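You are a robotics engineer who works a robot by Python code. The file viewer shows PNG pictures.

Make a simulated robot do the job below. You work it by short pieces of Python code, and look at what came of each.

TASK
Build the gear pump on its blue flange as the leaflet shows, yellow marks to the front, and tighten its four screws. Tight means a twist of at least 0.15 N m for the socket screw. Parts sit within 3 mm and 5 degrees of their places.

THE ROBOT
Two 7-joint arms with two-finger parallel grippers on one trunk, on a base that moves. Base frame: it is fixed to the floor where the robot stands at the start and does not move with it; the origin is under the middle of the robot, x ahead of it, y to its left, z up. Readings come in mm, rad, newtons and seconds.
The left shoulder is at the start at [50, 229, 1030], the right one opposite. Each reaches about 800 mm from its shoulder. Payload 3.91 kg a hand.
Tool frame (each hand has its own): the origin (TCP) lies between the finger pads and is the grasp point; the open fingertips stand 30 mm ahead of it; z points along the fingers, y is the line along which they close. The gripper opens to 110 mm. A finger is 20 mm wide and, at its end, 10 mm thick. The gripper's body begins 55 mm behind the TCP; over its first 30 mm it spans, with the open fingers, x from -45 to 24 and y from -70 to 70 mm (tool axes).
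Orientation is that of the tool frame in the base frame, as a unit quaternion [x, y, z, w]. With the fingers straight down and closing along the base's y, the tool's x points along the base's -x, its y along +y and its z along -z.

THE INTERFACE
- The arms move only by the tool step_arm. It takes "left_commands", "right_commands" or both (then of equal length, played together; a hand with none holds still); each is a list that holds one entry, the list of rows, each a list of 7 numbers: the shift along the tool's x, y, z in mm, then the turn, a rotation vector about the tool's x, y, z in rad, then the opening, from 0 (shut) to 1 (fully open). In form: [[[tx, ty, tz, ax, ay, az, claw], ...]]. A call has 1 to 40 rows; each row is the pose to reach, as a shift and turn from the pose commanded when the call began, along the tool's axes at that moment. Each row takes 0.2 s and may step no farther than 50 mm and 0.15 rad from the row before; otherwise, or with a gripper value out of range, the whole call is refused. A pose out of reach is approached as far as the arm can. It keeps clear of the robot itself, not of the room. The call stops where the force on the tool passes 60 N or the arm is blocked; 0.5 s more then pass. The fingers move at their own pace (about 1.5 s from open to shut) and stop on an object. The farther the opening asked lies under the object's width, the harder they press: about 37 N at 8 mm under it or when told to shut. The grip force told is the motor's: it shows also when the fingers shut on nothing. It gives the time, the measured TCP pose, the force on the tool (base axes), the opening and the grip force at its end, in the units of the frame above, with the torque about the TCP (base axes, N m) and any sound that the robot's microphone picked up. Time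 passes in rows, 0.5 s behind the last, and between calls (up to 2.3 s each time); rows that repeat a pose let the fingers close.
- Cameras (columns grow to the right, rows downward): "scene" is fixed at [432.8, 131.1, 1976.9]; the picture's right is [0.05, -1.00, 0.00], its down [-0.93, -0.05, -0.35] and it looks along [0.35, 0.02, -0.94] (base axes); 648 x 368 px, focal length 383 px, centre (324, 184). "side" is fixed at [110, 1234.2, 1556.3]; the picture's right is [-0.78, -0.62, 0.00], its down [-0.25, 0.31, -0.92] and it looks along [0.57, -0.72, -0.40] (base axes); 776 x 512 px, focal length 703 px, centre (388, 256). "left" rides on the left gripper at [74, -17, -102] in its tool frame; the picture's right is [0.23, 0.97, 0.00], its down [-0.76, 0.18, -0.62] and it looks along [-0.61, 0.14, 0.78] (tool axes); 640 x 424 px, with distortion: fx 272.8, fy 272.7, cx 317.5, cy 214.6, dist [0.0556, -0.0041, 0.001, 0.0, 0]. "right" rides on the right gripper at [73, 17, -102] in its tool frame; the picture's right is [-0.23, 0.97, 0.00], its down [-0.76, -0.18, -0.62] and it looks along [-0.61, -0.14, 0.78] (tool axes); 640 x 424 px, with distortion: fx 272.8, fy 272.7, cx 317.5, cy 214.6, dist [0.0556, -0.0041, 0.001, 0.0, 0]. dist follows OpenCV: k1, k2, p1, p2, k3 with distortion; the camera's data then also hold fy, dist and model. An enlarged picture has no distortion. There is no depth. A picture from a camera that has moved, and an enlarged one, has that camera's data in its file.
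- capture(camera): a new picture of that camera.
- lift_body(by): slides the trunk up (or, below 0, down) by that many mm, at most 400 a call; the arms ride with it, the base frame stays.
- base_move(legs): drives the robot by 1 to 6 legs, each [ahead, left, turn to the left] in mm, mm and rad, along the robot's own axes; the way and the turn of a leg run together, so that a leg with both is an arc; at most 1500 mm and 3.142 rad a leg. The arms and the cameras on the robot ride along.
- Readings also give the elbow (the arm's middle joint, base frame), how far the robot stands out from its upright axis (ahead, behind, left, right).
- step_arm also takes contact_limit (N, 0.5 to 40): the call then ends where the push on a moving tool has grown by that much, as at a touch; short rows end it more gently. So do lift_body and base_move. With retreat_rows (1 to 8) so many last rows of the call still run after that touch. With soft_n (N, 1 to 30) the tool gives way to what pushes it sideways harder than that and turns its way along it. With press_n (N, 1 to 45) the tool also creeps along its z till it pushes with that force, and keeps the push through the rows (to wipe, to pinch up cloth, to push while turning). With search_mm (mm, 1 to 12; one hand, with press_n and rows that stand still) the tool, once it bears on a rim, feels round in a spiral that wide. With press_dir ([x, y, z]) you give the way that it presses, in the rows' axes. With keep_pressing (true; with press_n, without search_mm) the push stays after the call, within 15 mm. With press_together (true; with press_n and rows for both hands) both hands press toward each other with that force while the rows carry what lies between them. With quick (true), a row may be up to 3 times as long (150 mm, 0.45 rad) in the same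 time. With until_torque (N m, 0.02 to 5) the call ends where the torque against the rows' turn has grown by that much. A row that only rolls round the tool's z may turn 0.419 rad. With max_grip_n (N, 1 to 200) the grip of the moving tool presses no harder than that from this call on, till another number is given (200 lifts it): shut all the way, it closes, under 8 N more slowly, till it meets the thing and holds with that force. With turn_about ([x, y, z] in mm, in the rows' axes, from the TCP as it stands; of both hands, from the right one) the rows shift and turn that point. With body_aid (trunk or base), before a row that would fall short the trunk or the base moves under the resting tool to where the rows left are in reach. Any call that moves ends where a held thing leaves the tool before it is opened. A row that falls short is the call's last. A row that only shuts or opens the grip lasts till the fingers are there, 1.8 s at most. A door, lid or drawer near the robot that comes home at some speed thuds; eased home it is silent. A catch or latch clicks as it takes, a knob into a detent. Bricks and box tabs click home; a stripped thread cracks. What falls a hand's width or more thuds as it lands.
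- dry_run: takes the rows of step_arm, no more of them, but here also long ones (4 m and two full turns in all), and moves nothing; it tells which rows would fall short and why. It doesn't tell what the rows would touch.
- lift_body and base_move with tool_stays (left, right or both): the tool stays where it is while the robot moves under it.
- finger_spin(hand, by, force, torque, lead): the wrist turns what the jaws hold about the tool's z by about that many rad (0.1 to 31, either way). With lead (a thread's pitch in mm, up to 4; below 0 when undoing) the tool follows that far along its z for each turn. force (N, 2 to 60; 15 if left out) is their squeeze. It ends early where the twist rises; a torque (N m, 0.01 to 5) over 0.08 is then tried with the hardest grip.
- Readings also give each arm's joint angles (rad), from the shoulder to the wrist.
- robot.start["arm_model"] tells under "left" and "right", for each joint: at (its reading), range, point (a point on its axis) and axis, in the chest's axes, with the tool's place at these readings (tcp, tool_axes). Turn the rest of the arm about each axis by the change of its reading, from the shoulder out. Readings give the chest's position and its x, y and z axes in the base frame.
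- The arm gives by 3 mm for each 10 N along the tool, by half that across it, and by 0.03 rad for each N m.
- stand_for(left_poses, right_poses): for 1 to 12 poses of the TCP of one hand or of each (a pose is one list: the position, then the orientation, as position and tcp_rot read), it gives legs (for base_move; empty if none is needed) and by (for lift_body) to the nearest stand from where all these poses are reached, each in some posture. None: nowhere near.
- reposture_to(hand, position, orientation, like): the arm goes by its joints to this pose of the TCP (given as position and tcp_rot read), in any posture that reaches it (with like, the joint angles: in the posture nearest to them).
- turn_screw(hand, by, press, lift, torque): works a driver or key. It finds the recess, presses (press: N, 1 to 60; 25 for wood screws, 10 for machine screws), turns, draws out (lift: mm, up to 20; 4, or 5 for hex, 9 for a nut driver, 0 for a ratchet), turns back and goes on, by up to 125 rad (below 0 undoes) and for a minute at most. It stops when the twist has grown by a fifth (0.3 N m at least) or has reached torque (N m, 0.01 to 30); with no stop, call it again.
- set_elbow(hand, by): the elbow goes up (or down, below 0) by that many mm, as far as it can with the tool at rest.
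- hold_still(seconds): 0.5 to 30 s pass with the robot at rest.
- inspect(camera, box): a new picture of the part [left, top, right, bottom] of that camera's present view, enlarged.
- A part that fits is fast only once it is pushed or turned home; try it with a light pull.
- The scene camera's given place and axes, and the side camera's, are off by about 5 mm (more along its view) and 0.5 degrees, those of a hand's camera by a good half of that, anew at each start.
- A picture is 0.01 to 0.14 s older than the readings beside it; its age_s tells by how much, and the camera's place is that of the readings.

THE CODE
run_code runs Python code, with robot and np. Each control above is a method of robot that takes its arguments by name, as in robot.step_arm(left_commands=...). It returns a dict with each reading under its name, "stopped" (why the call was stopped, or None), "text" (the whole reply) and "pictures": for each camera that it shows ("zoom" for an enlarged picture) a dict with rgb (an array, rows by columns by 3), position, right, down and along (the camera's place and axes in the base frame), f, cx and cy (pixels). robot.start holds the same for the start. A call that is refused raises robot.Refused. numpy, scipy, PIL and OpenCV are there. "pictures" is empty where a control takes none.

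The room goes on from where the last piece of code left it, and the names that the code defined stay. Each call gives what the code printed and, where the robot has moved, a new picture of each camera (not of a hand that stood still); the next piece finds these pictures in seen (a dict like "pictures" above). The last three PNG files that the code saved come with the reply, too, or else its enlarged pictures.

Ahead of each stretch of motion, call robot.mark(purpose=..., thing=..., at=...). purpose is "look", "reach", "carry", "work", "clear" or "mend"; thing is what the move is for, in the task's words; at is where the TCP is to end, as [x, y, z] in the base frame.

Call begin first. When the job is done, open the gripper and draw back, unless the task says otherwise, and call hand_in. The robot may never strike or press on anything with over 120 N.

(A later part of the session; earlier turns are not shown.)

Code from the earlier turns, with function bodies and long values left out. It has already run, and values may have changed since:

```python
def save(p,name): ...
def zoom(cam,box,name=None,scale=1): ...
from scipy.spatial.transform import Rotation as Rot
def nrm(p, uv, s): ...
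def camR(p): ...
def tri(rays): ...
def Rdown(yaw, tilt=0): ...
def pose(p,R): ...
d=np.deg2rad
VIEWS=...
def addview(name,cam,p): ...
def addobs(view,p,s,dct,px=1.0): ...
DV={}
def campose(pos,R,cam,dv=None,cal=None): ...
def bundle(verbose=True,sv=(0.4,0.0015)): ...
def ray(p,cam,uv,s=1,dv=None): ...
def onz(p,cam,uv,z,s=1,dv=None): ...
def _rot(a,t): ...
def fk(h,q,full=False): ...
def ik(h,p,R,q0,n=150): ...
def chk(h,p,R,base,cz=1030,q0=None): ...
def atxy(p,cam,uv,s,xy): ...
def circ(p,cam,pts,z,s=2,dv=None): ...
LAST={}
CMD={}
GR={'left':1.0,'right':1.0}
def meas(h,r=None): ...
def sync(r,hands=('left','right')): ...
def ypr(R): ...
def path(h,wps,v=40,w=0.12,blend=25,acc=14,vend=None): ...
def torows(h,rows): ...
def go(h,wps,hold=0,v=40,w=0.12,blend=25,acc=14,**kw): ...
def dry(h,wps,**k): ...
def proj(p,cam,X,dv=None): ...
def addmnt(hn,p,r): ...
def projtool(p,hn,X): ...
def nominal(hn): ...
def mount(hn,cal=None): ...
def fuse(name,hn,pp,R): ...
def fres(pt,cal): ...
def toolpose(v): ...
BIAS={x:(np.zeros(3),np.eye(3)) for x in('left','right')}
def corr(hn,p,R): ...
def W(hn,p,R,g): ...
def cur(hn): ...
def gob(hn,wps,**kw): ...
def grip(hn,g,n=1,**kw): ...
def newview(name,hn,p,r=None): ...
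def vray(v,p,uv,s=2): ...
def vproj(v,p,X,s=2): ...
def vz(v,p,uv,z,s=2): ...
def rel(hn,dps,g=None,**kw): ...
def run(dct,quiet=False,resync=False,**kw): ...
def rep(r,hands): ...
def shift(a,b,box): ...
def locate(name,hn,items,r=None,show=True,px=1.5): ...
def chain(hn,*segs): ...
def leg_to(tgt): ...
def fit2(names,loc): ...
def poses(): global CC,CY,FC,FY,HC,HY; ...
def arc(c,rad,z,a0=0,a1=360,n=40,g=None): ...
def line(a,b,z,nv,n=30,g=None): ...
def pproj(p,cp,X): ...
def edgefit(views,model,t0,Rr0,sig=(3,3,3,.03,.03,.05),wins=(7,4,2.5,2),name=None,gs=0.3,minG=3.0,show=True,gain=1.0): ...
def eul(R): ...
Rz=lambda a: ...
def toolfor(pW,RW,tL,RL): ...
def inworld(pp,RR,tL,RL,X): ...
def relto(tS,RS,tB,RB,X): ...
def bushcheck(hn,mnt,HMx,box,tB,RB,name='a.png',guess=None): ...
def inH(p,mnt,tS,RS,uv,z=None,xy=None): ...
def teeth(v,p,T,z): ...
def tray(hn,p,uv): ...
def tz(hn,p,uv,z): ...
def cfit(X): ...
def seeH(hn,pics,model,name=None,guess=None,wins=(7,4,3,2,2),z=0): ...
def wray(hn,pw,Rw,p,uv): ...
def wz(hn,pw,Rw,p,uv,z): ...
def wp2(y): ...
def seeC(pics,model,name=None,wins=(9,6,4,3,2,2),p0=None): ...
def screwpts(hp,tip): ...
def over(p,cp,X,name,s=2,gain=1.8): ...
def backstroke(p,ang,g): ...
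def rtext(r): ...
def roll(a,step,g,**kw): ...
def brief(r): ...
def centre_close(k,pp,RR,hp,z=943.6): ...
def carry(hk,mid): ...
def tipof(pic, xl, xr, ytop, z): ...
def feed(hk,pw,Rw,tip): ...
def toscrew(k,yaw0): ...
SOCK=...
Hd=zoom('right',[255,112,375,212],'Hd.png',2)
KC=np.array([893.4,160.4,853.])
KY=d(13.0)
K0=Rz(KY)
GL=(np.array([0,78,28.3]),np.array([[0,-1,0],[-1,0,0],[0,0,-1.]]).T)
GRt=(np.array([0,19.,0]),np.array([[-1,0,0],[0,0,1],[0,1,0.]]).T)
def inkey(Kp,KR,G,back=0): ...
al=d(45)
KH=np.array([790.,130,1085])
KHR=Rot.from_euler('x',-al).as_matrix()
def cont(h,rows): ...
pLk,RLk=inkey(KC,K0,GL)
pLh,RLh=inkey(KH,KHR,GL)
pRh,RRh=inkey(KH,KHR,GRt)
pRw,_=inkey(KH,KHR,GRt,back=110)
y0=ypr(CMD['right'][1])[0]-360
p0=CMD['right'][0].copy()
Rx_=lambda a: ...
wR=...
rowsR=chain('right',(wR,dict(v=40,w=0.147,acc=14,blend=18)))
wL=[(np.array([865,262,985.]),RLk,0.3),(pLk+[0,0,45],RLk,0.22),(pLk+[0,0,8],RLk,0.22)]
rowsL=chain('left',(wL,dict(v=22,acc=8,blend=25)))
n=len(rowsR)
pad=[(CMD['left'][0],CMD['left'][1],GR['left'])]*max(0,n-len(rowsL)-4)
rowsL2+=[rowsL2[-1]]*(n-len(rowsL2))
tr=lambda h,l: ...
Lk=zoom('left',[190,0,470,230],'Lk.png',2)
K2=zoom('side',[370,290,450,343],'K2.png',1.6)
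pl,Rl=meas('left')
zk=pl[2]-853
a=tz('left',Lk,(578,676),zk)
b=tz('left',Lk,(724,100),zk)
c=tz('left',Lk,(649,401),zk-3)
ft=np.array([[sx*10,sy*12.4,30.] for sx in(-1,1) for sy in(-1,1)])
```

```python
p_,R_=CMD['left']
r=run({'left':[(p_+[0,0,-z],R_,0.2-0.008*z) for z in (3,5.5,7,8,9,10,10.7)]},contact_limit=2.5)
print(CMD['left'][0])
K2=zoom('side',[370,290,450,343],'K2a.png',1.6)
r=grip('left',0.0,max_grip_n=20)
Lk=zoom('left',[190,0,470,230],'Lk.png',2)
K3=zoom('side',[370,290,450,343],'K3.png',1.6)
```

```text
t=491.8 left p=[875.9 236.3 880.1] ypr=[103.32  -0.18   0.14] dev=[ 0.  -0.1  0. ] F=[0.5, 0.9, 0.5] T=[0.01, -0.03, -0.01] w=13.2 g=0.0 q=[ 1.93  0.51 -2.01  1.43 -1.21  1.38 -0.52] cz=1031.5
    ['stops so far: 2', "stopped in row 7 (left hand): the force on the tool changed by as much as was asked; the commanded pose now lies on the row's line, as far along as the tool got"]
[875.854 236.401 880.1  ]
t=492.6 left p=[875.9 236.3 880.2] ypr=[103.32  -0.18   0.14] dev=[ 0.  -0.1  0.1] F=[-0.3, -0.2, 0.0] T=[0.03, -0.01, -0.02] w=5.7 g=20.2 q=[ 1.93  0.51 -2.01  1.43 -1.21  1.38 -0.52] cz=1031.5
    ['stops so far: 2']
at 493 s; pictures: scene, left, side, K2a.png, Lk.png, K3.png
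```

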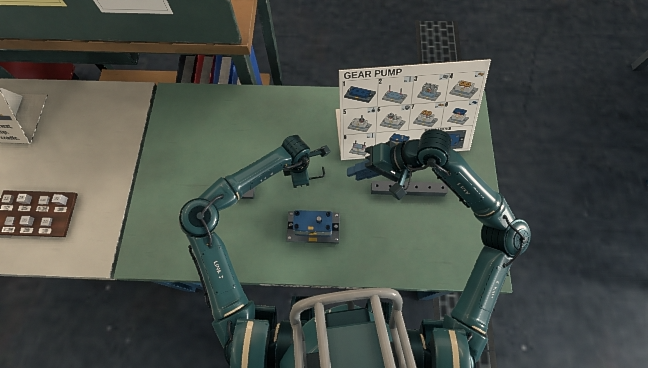

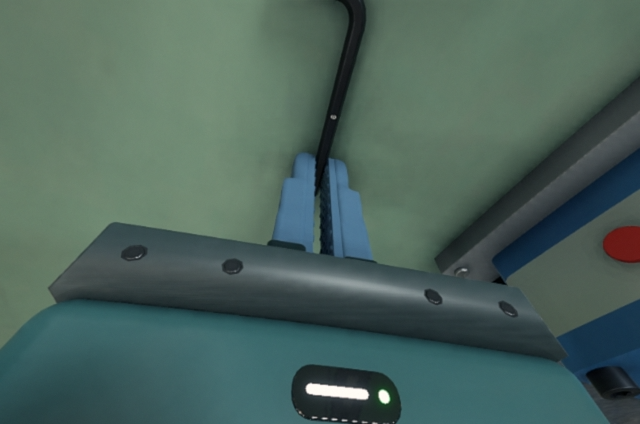

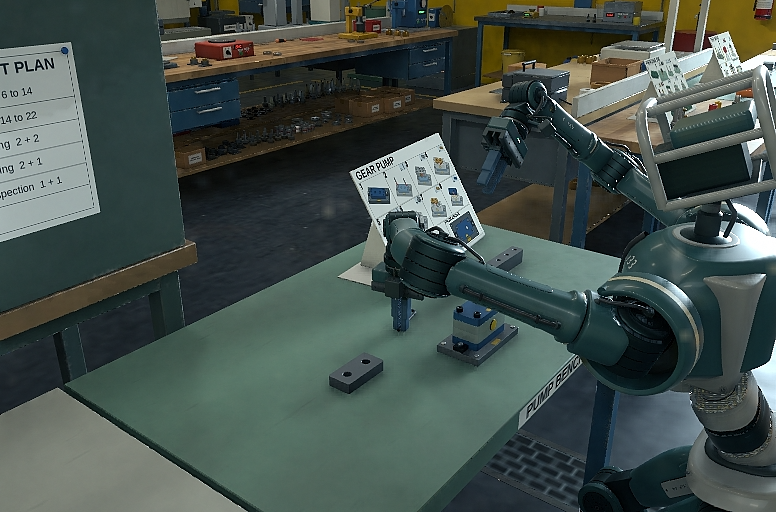

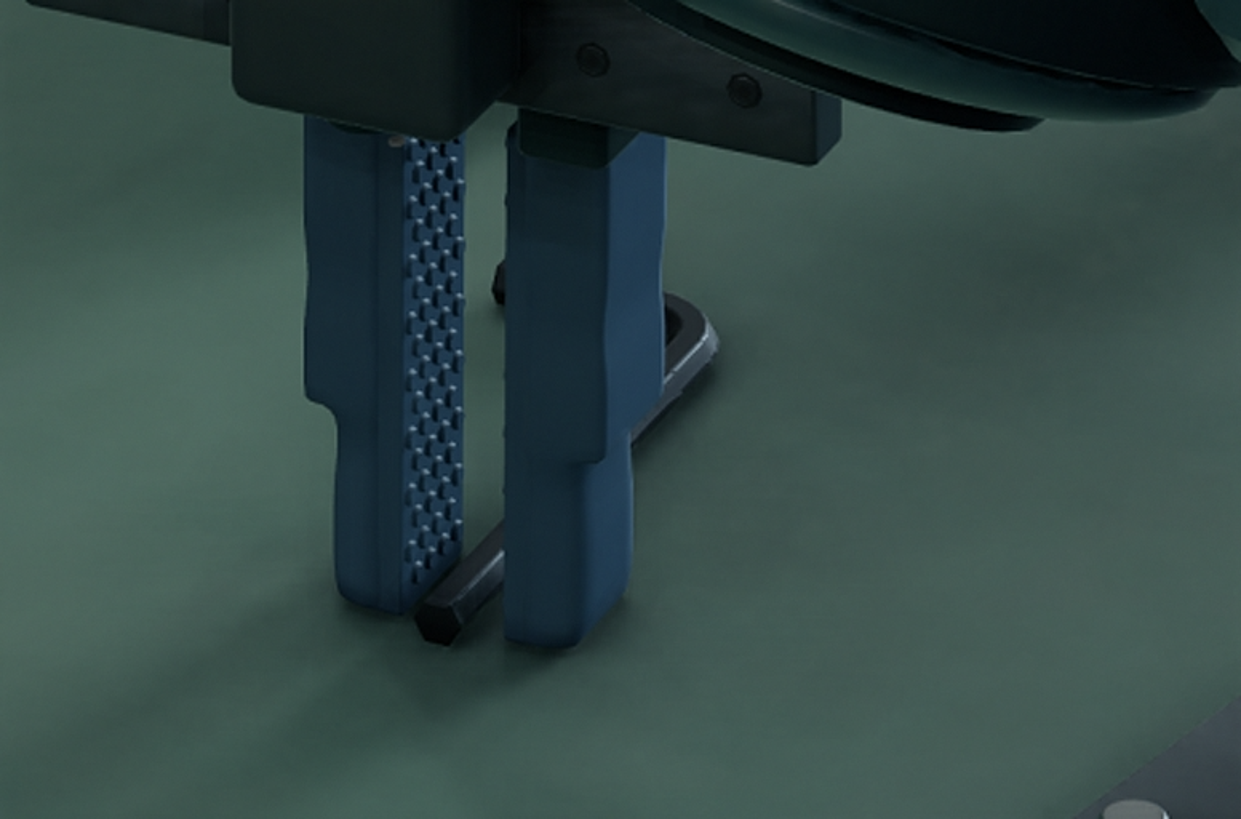

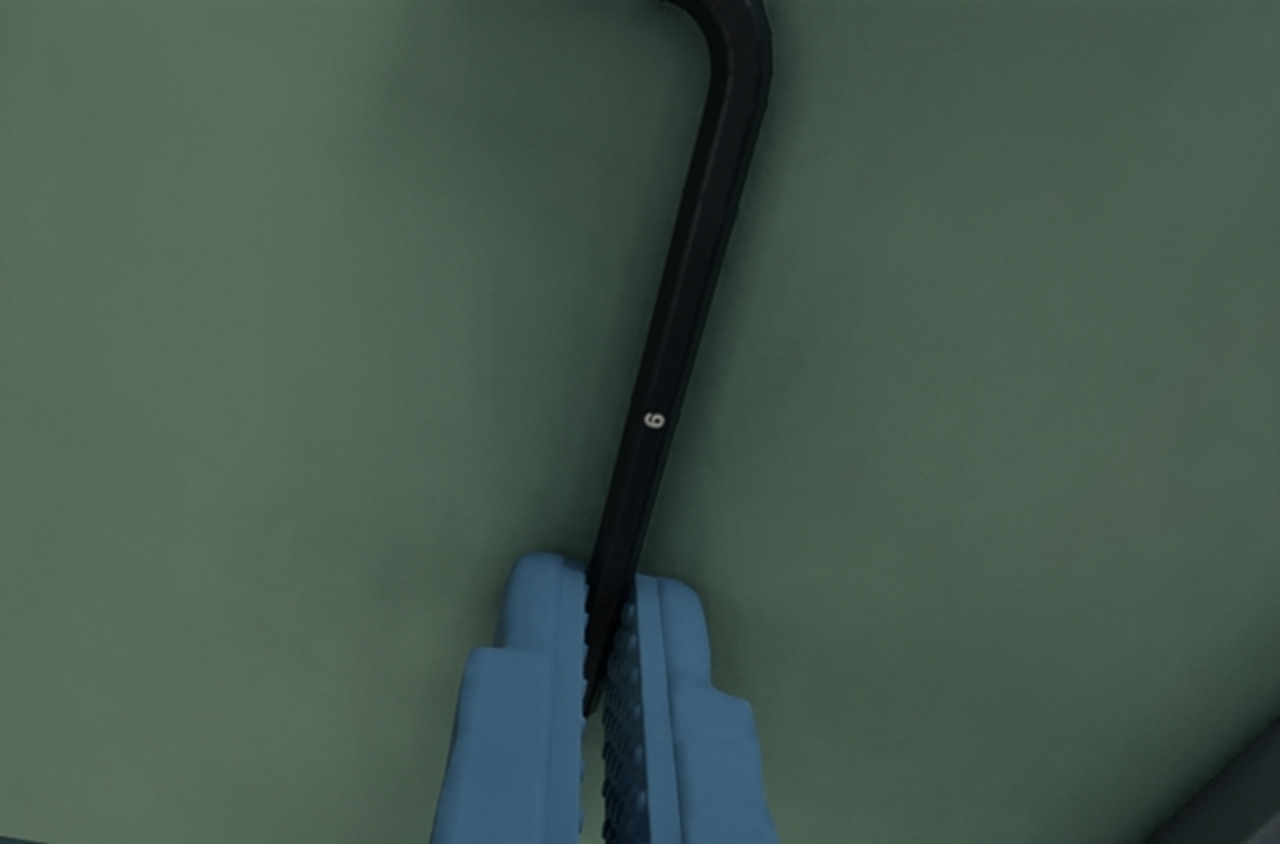

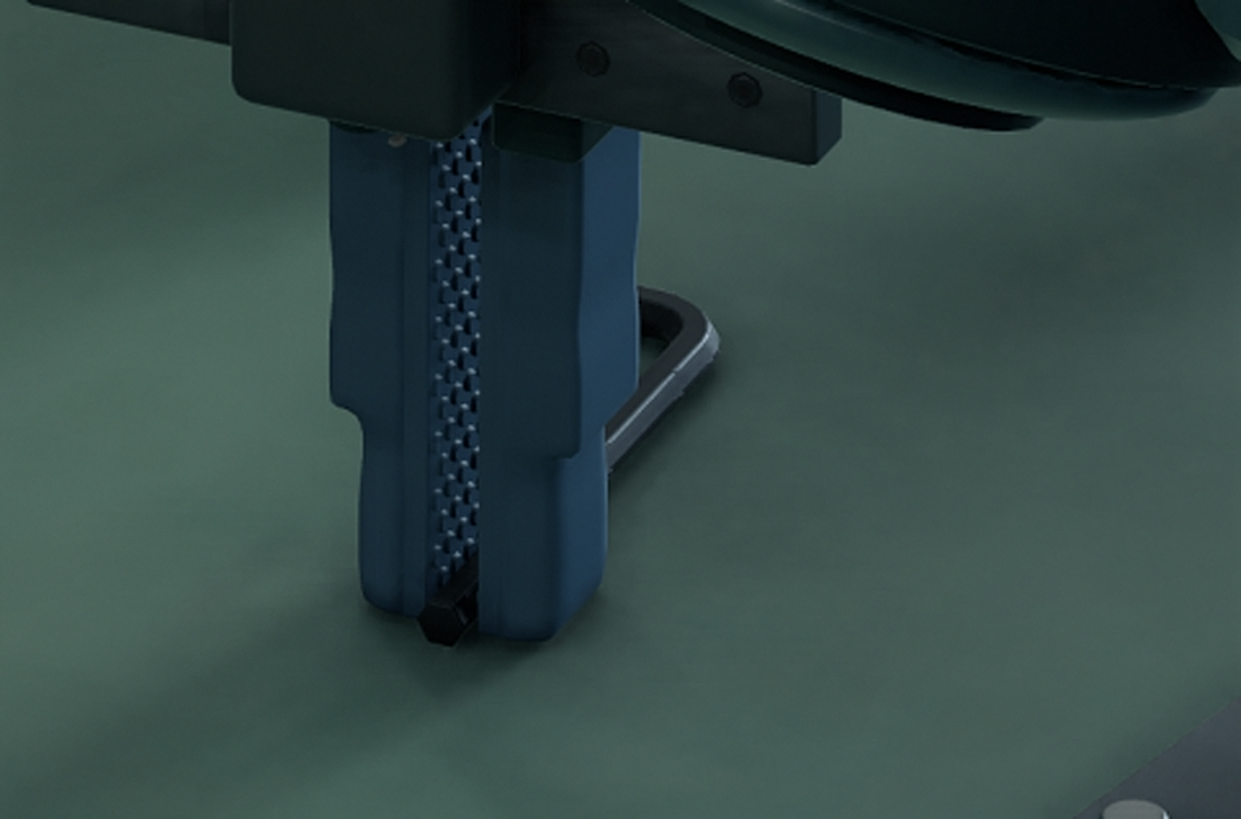

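```python
PICK=(CMD['left'][0].copy(),CMD['left'][1].copy())
GL=(np.array([0,77.8,27.3]),GL[1])
pLh,RLh=inkey(KH,KHR,GL)
robot.mark(purpose='carry',thing='hex key',at=pLh.tolist())
p_,R_=CMD['left']
rowsL=chain('left',([(p_+[0,0,40],R_,0),(pLh,RLh,0)],dict(v=28,w=0.1,acc=8,blend=25)))
rowsR=chain('right',([(*inkey(KH,KHR,GRt,back=72),0.2)],dict(v=10,acc=6)))
pad=[(CMD['right'][0],CMD['right'][1],GR['right'])]*(len(rowsL)-len(rowsR)+1)
tx=robot.dry_run(left_commands=[cont('left',rowsL+rowsL[-1:])],right_commands=[cont('right',pad+rowsR)])['text'];print(len(rowsL),tx)
if 'every row' in tx: r=run({'left':rowsL,'right':pad+rowsR})
Lk=zoom('left',[190,0,470,230],'Lk.png',2)
Rk=zoom('right',[210,40,430,230],'Rk.png',2)
```

```text
13 every row is in reach
t=495.7 left p=[ 791.1  203.4 1048.8] ypr=[90.09 45.08  0.21] dev=[ 1.1 -0.9 -0.5] F=[-0.3, -0.8, 0.1] T=[0.04, 0.01, 0.02] w=5.7 g=21.1 q=[ 1.95  0.94 -1.58  1.74 -0.78  1.22 -0.75] cz=1031.5
t=495.7 right p=[ 789.    91.3 1122.5] ypr=[ 0.02  0.36 44.67] dev=[-1.  -1.2  0. ] F=[0.1, -0.2, 0.1] T=[-0.01, -0.01, -0.03] w=20.9 g=0.1 q=[ 1.74  0.42 -1.07  1.52 -1.13  1.42 -1.91] cz=1031.5
    ['stops so far: 2']
at 496 s; pictures: scene, right, left, side, Lk.png, Rk.png
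```

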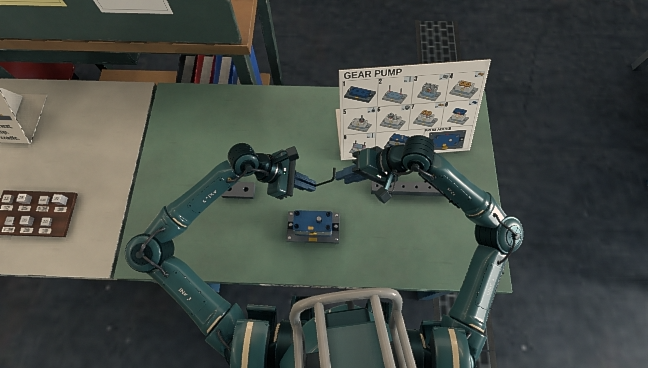

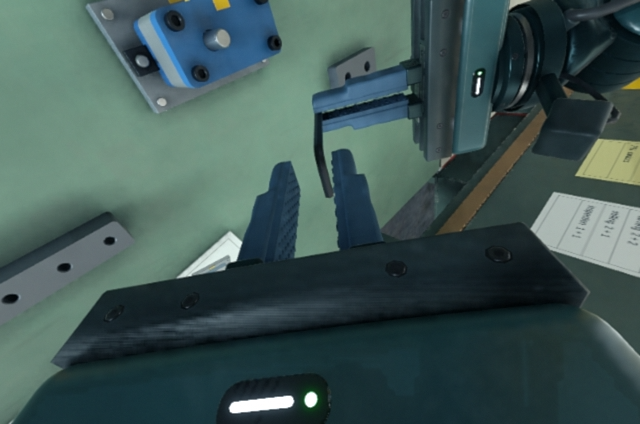

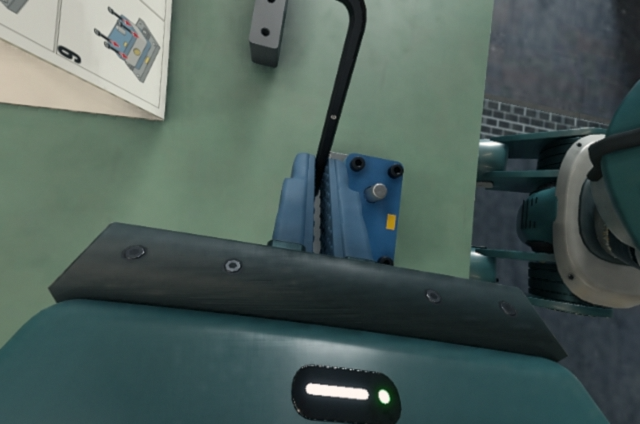

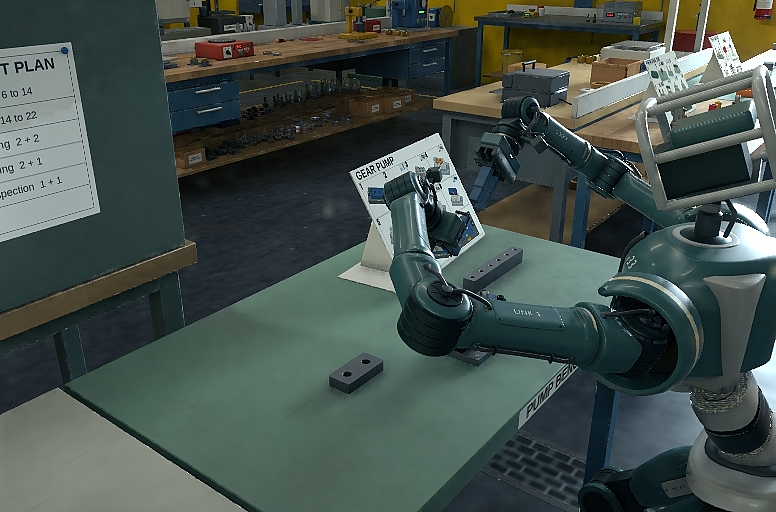

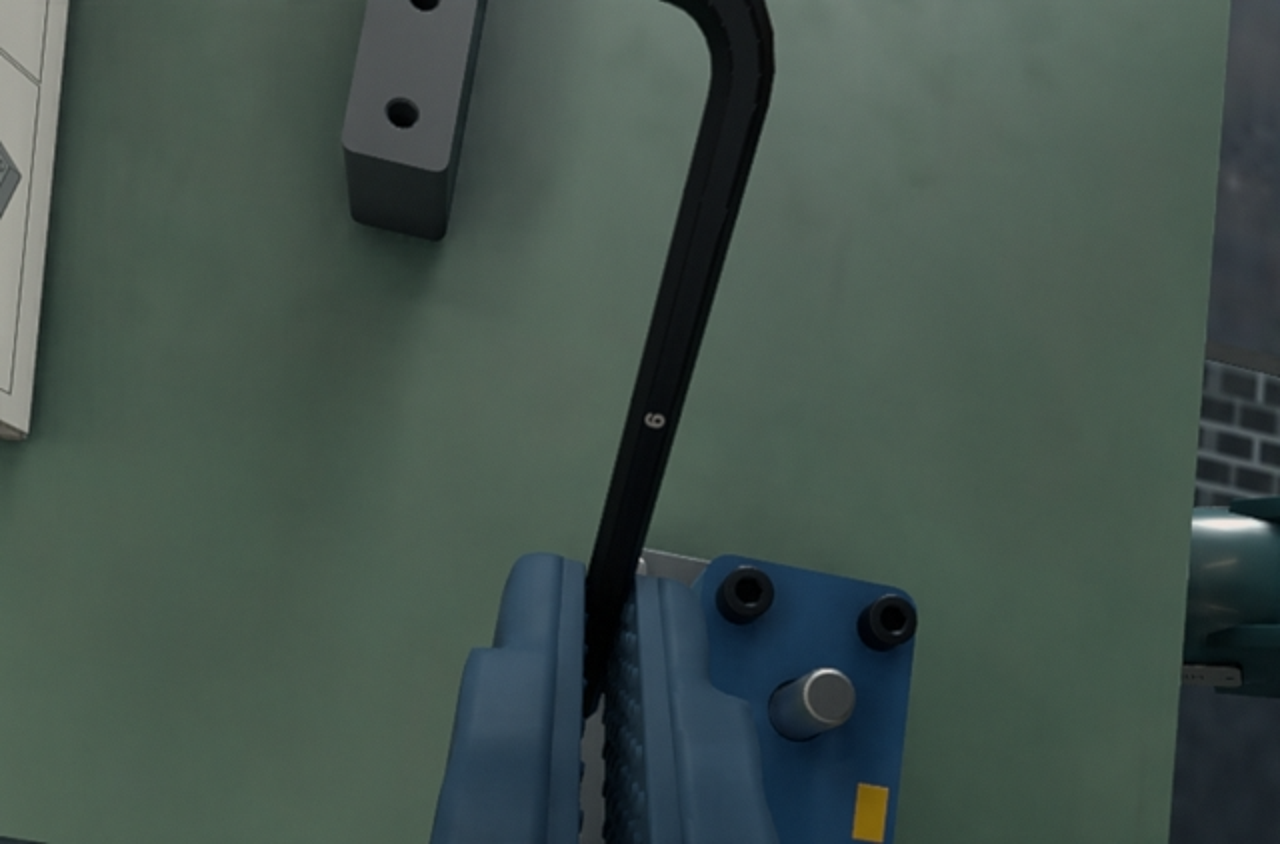

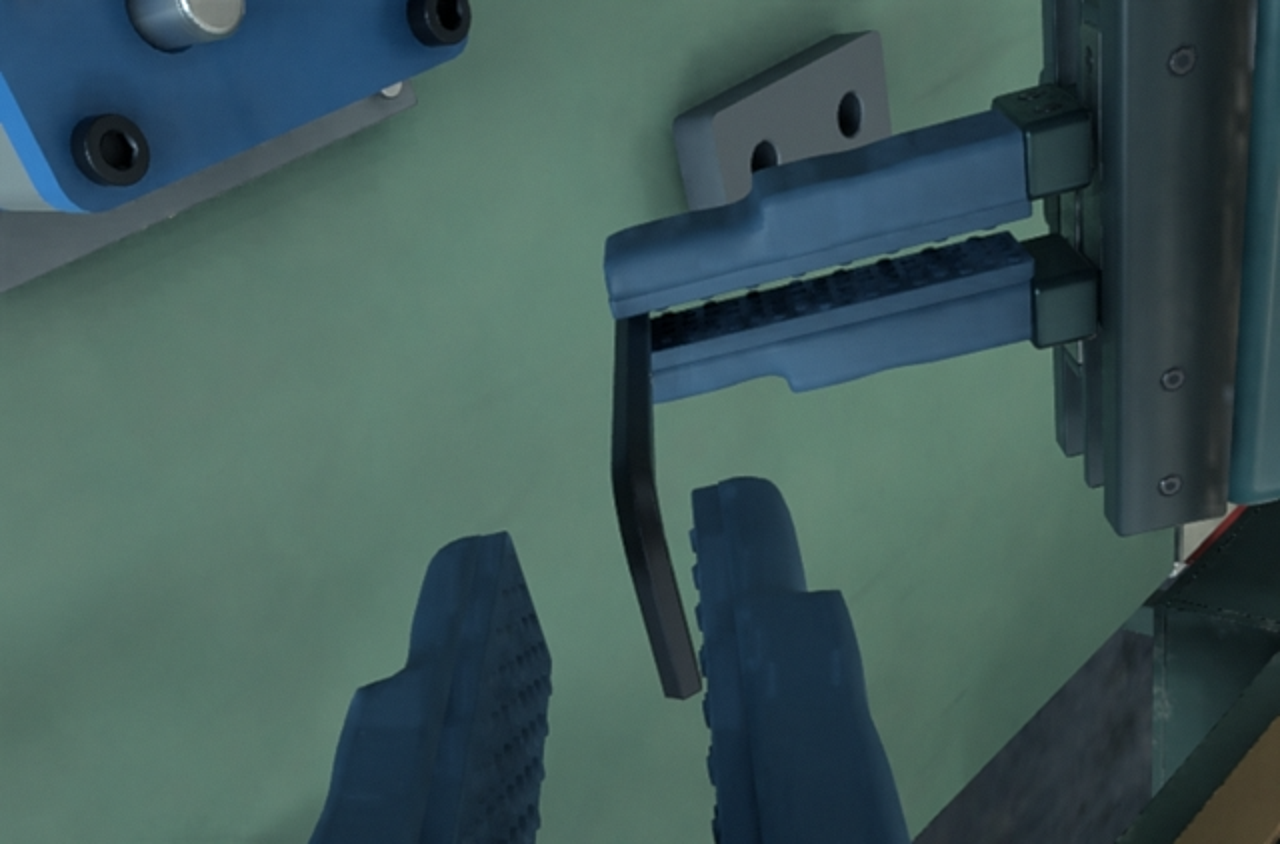

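```python
b=tz('left',Lk,(738,100),27.2);c=tz('left',Lk,(654,421),24.2);e=tz('left',Lk,(617,560),27.2);print(b,c,e)
def keypts(L=91.2,S=32.2,rb=8):
    P=[];a=np.deg2rad(np.arange(0,360,60));hx=np.c_[3.464*np.cos(a),3.464*np.sin(a)]
    for u_ in np.r_[np.arange(rb,L,4),L]: P+=[[x,u_,n] for x,n in hx]
    for s_ in np.r_[np.arange(rb,S,4),S]: P+=[[s_,x,n] for x,n in hx]
    for t in np.deg2rad([22.5,45,67.5]): P+=[[rb-(rb-x)*np.cos(t),rb-(rb-x)*np.sin(t),n] for x,n in hx]
    return np.array(P)
KP=keypts()
pl,Rl=meas('left');pr,Rr=meas('right')
KRw=Rl@GL[1].T;Kpw=pl-KRw@GL[0]
KRr=Rr.T@KRw;Kpr=Rr.T@(Kpw-pr);print('corner in right tool',Kpr,'\n',KRr.round(3))
Rk=zoom('right',[270,85,380,205])
lf=np.array([[sx*10,sy*(2.85+t),z] for sx in(1,) for sy in(-1,1) for t in (0,) for z in np.arange(-45,31,5)])
over(Rk,mount('right'),np.r_[Kpr+KP@KRr.T,(pl+lf@Rl.T-pr)@Rr],'o1.png')
Sc=zoom('scene',[295,155,365,200])
V=VIEWS['scene'];cscene=campose(V['pos'],V['R'],V['cam'],DV.get('scene'))
rf=np.array([[sx*10,sy*10.45,z] for sx in(-1,1) for sy in(-1,1) for z in np.arange(0,31,5)])
over(Sc,cscene,np.r_[Kpw+KP@KRw.T,pr+rf@Rr.T],'o2.png')
over(Lk,mount('left'),(Kpw+KP@KRw.T-pl)@Rl,'o3.png')
```

```text
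[68.124  0.231 27.2  ] [33.571 -0.091 24.2  ] [12.567  0.245 27.2  ]
corner in right tool [-2.368  0.279 53.532] 
 [[-1.    -0.004  0.002]
 [ 0.002  0.004  1.   ]
 [-0.004  1.    -0.004]]
at 496 s; pictures: o1.png, o2.png, o3.png
```

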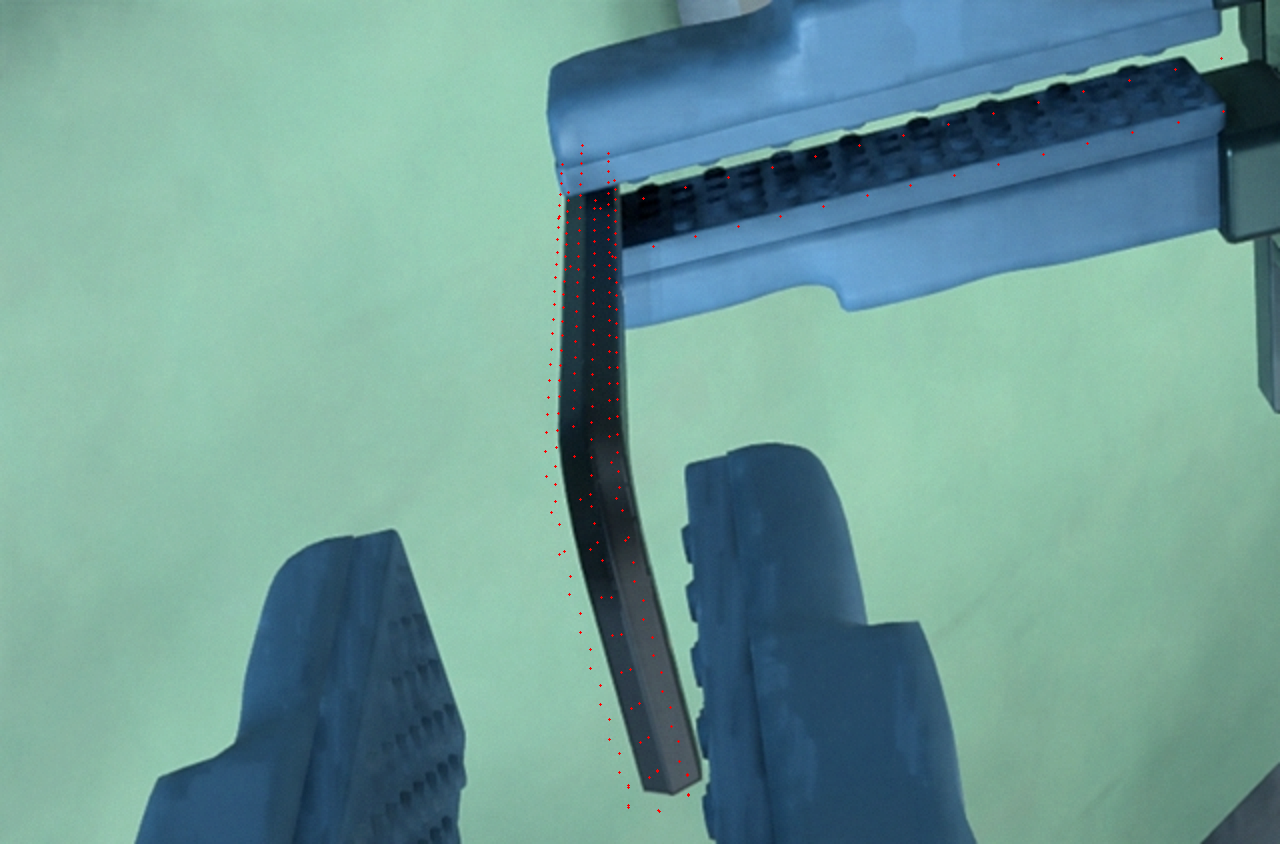

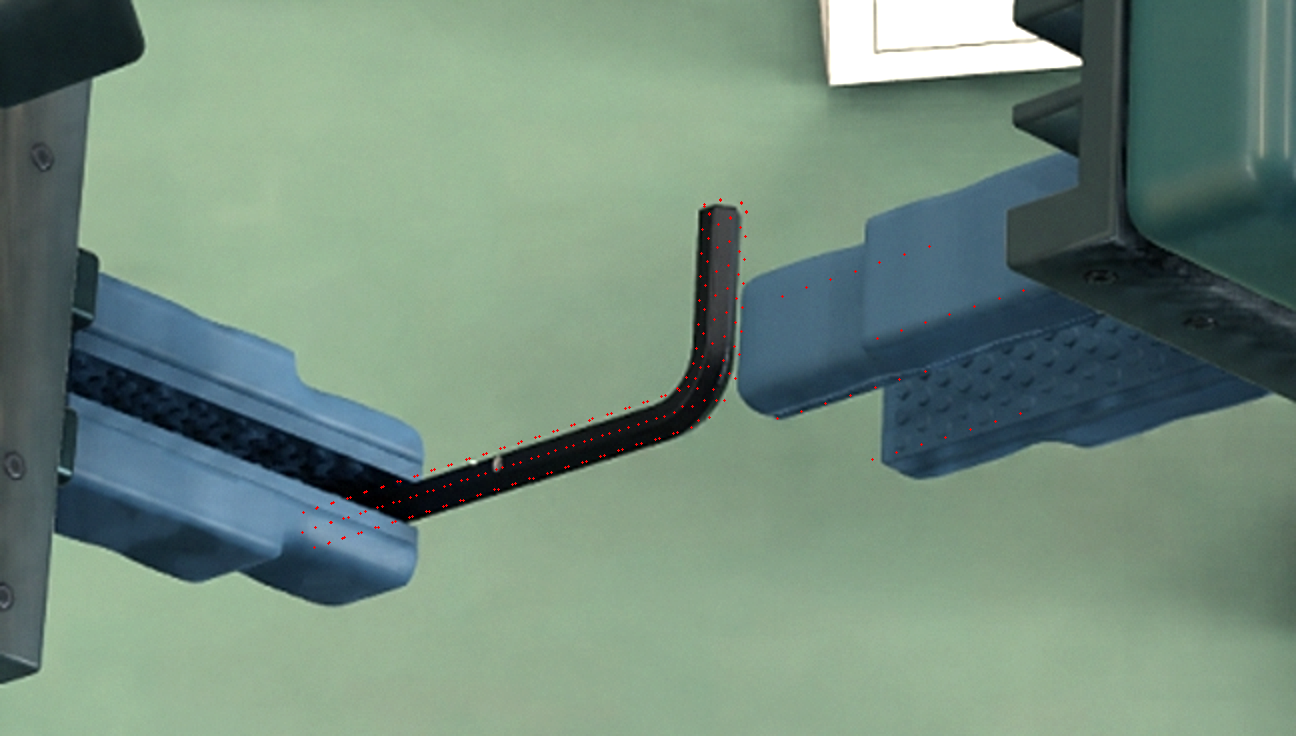

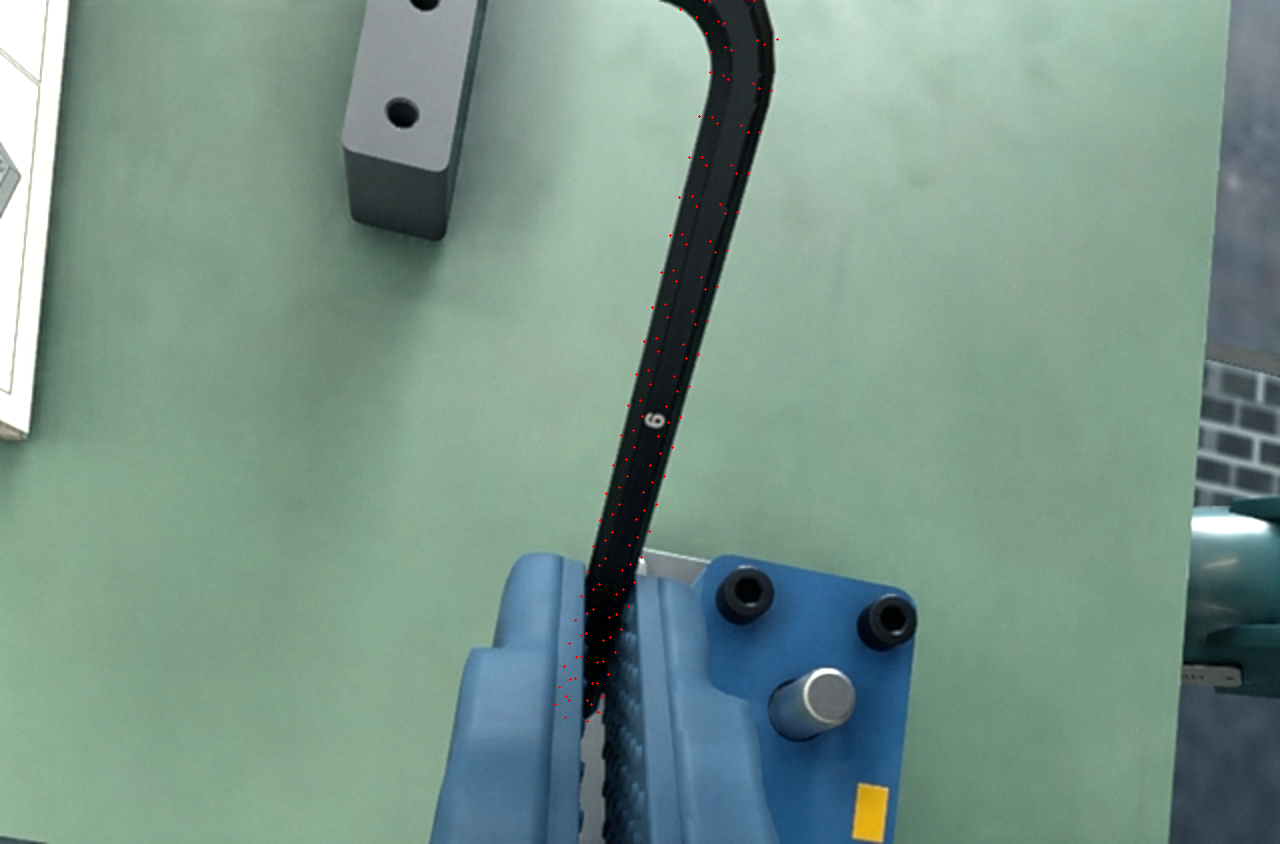

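```python
p_,R_=CMD['right'];t=p_+R_@np.array([-1.6,1.2,74.7])
robot.mark(purpose='reach',thing='hex key',at=t.tolist())
rows=chain('right',([(p_+R_@np.array([-1.6,1.2,20]),R_,0.17),(t,R_,0.14)],dict(v=16,acc=7,blend=10)))
r=run({'right':rows})
Rk=zoom('right',[260,110,400,262])
pl,Rl=meas('left');pr,Rr=meas('right')
Kpr=np.array([0,0,-19.]);KRr=GRt[1].T
over(Rk,mount('right'),Kpr+KP@KRr.T,'o1.png')
Sc=zoom('scene',[295,155,365,200])
KRw=Rl@GL[1].T;Kpw=pl-KRw@GL[0];print(Rr.T@(Kpw-pr))
rf=np.array([[sx*10,sy*7.7,z] for sx in(-1,1) for sy in(-1,1) for z in np.arange(0,31,5)])
over(Sc,cscene,np.r_[Kpw+KP@KRw.T,pr+rf@Rr.T],'o2.png')
Lk=zoom('left',[220,0,440,200],'Lk.png',2)
```

```text
t=497.7 right p=[ 790.2  144.6 1069.2] ypr=[-0.12  0.3  44.67] dev=[-1.4 -1.6 -1.3] F=[-0.3, -0.3, -0.8] T=[0.02, 0.02, -0.03] w=15.2 g=0.0 q=[ 1.67  0.33 -1.14  1.54 -1.24  1.29 -1.87] cz=1031.5
    ['stops so far: 2']
[ -1.078  -0.448 -21.784]
at 498 s; pictures: scene, right, side, o1.png, o2.png, Lk.png
```

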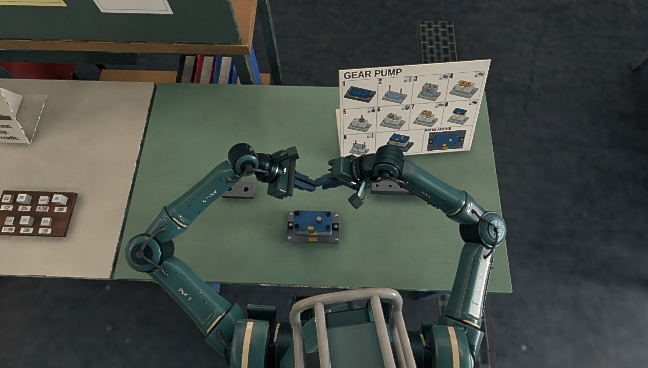

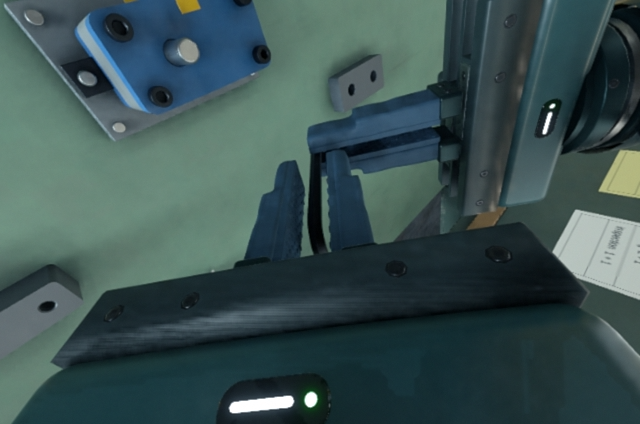

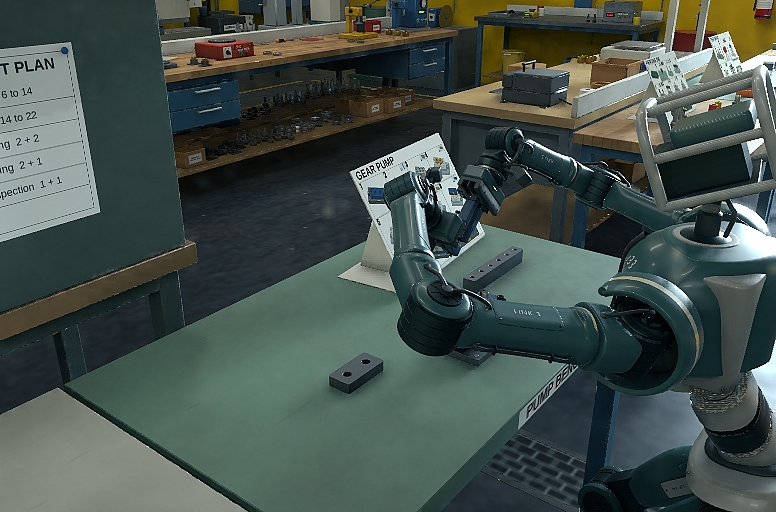

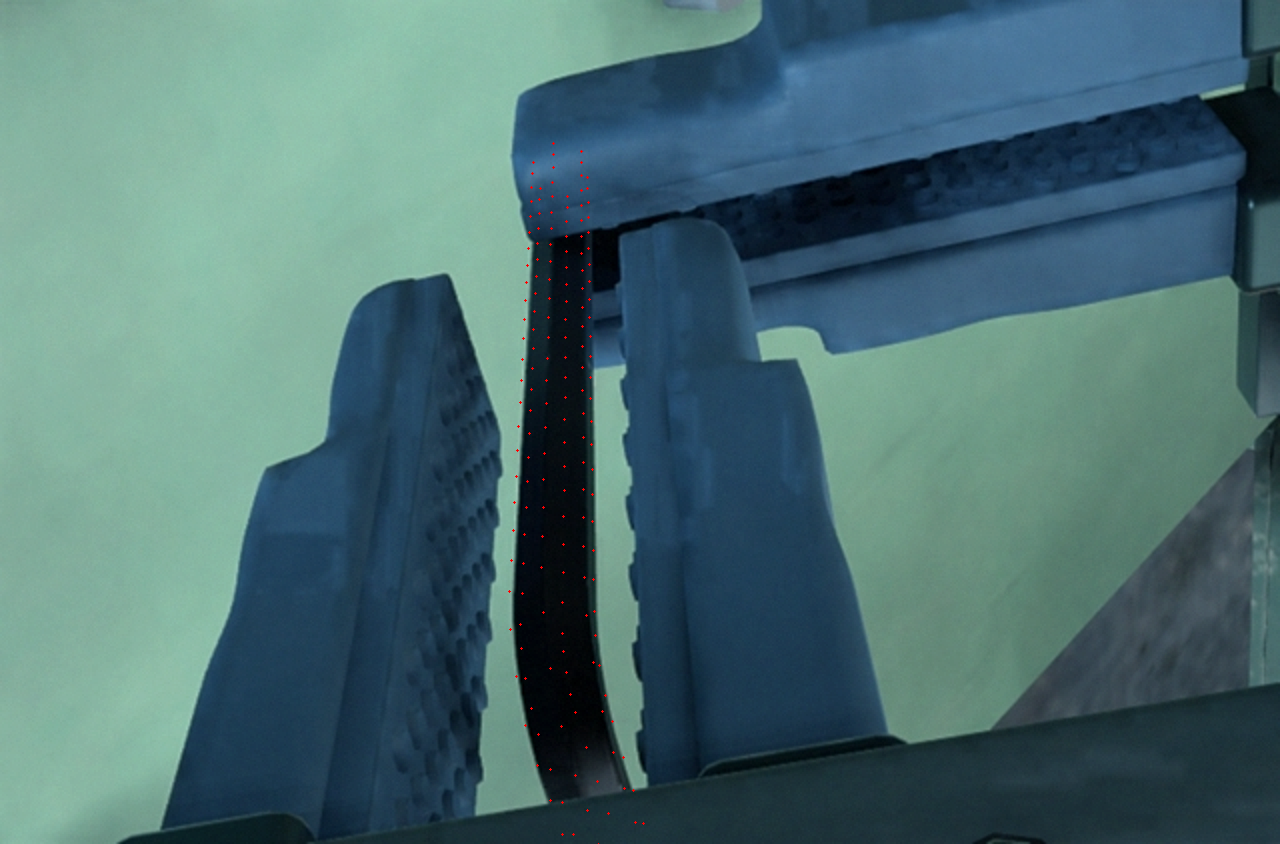

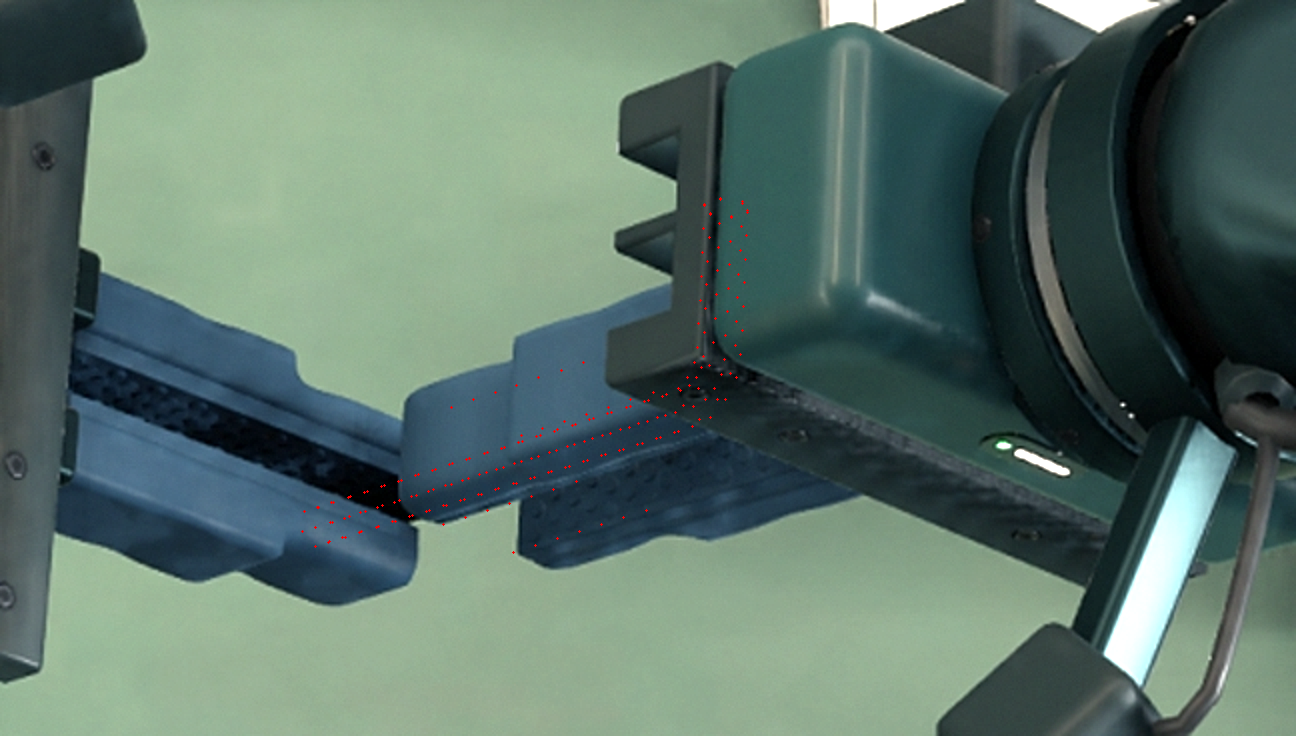

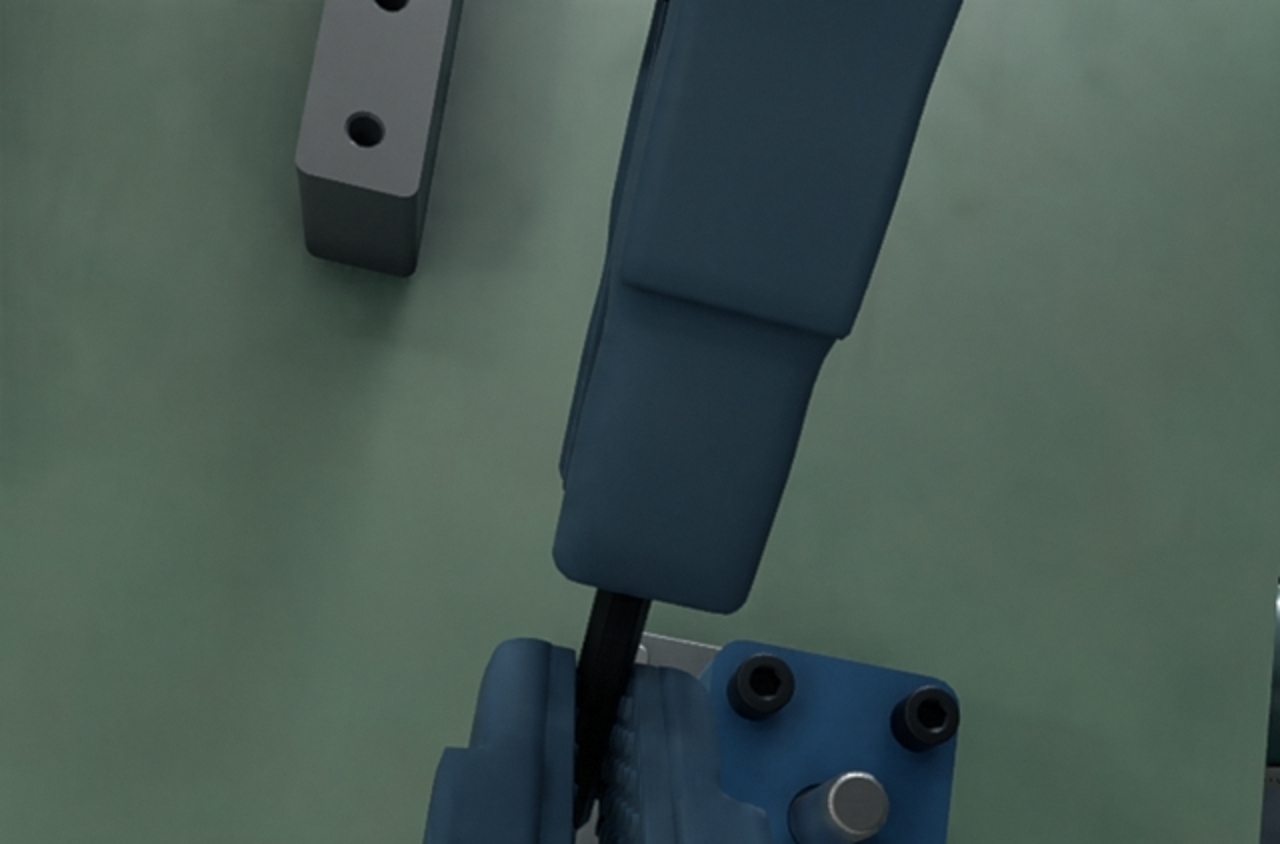

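```python
for uv,z in [((752,585),11.5),((800,420),11.5),((556,535),19.7),((568,470),19.7),((560,465),35.0),((620,200),19.7)]: print(uv,tz('left',Lk,uv,z).round(2))
print('key',tz('left',Lk,(620,610),27.2).round(2))
```

```text
(752, 585) [29.95 10.73 11.5 ]
(800, 420) [46.79 10.11 11.5 ]
(556, 535) [27.47 -9.82 19.7 ]
(568, 470) [ 34.56 -10.03  19.7 ]
(560, 465) [ 29.97 -10.24  35.  ]
(620, 200) [ 59.61 -10.6   19.7 ]
key [17.36 -0.02 27.2 ]
at 498 s; pictures: none, as the robot has not moved
```

```python
r=grip('right',0.0,max_grip_n=200);rep(r,['left'])
HAND={'R':(CMD['right'][0].copy(),CMD['right'][1].copy()),'L':(CMD['left'][0].copy(),CMD['left'][1].copy())}
if 3<r['right_gripper_width']<8:
    robot.mark(purpose='clear',thing='hex key',at=[815,385,1150])
    r=grip('left',0.2);rep(r,['right'])
Rk=zoom('right',[260,110,400,262])
over(Rk,mount('right'),np.array([0,0,-19.])+KP@KRr.T,'o1.png')
Lk=zoom('left',[220,60,440,230],'Lk.png',2)
```

```text
t=498.7 right p=[ 790.2  144.6 1069.3] ypr=[-0.12  0.3  44.67] dev=[-1.4 -1.6 -1.2] F=[-0.1, 0.1, 0.2] T=[0.0, -0.03, 0.03] w=5.5 g=36.4 q=[ 1.67  0.32 -1.14  1.54 -1.24  1.29 -1.87] cz=1031.5
    ['stops so far: 2']
t=498.7 left p=[ 791.2  203.3 1048.7] ypr=[90.15 44.97  0.15] dev=[ 1.2 -1.  -0.6] F=[0.1, -0.3, -0.3] T=[0.03, 0.0, 0.0] w=5.7 g=20.7 q=[ 1.95  0.94 -1.58  1.74 -0.78  1.22 -0.75] cz=1031.5
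    ['stops so far: 2']
t=499.5 left p=[ 790.7  204.4 1048.7] ypr=[90.15 44.97  0.15] dev=[ 0.7  0.1 -0.6] F=[-0.2, 1.0, 0.1] T=[0.01, 0.0, 0.0] w=21.7 g=0.1 q=[ 1.95  0.94 -1.58  1.74 -0.78  1.22 -0.75] cz=1031.5
    ['stops so far: 2']
t=499.5 right p=[ 790.3  144.5 1069.1] ypr=[-0.12  0.3  44.67] dev=[-1.3 -1.7 -1.4] F=[-0.8, -0.3, 0.2] T=[0.03, -0.01, 0.02] w=5.5 g=36.4 q=[ 1.67  0.33 -1.14  1.54 -1.24  1.29 -1.87] cz=1031.5
    ['stops so far: 2']
at 500 s; pictures: scene, right, left, side, o1.png, Lk.png
```

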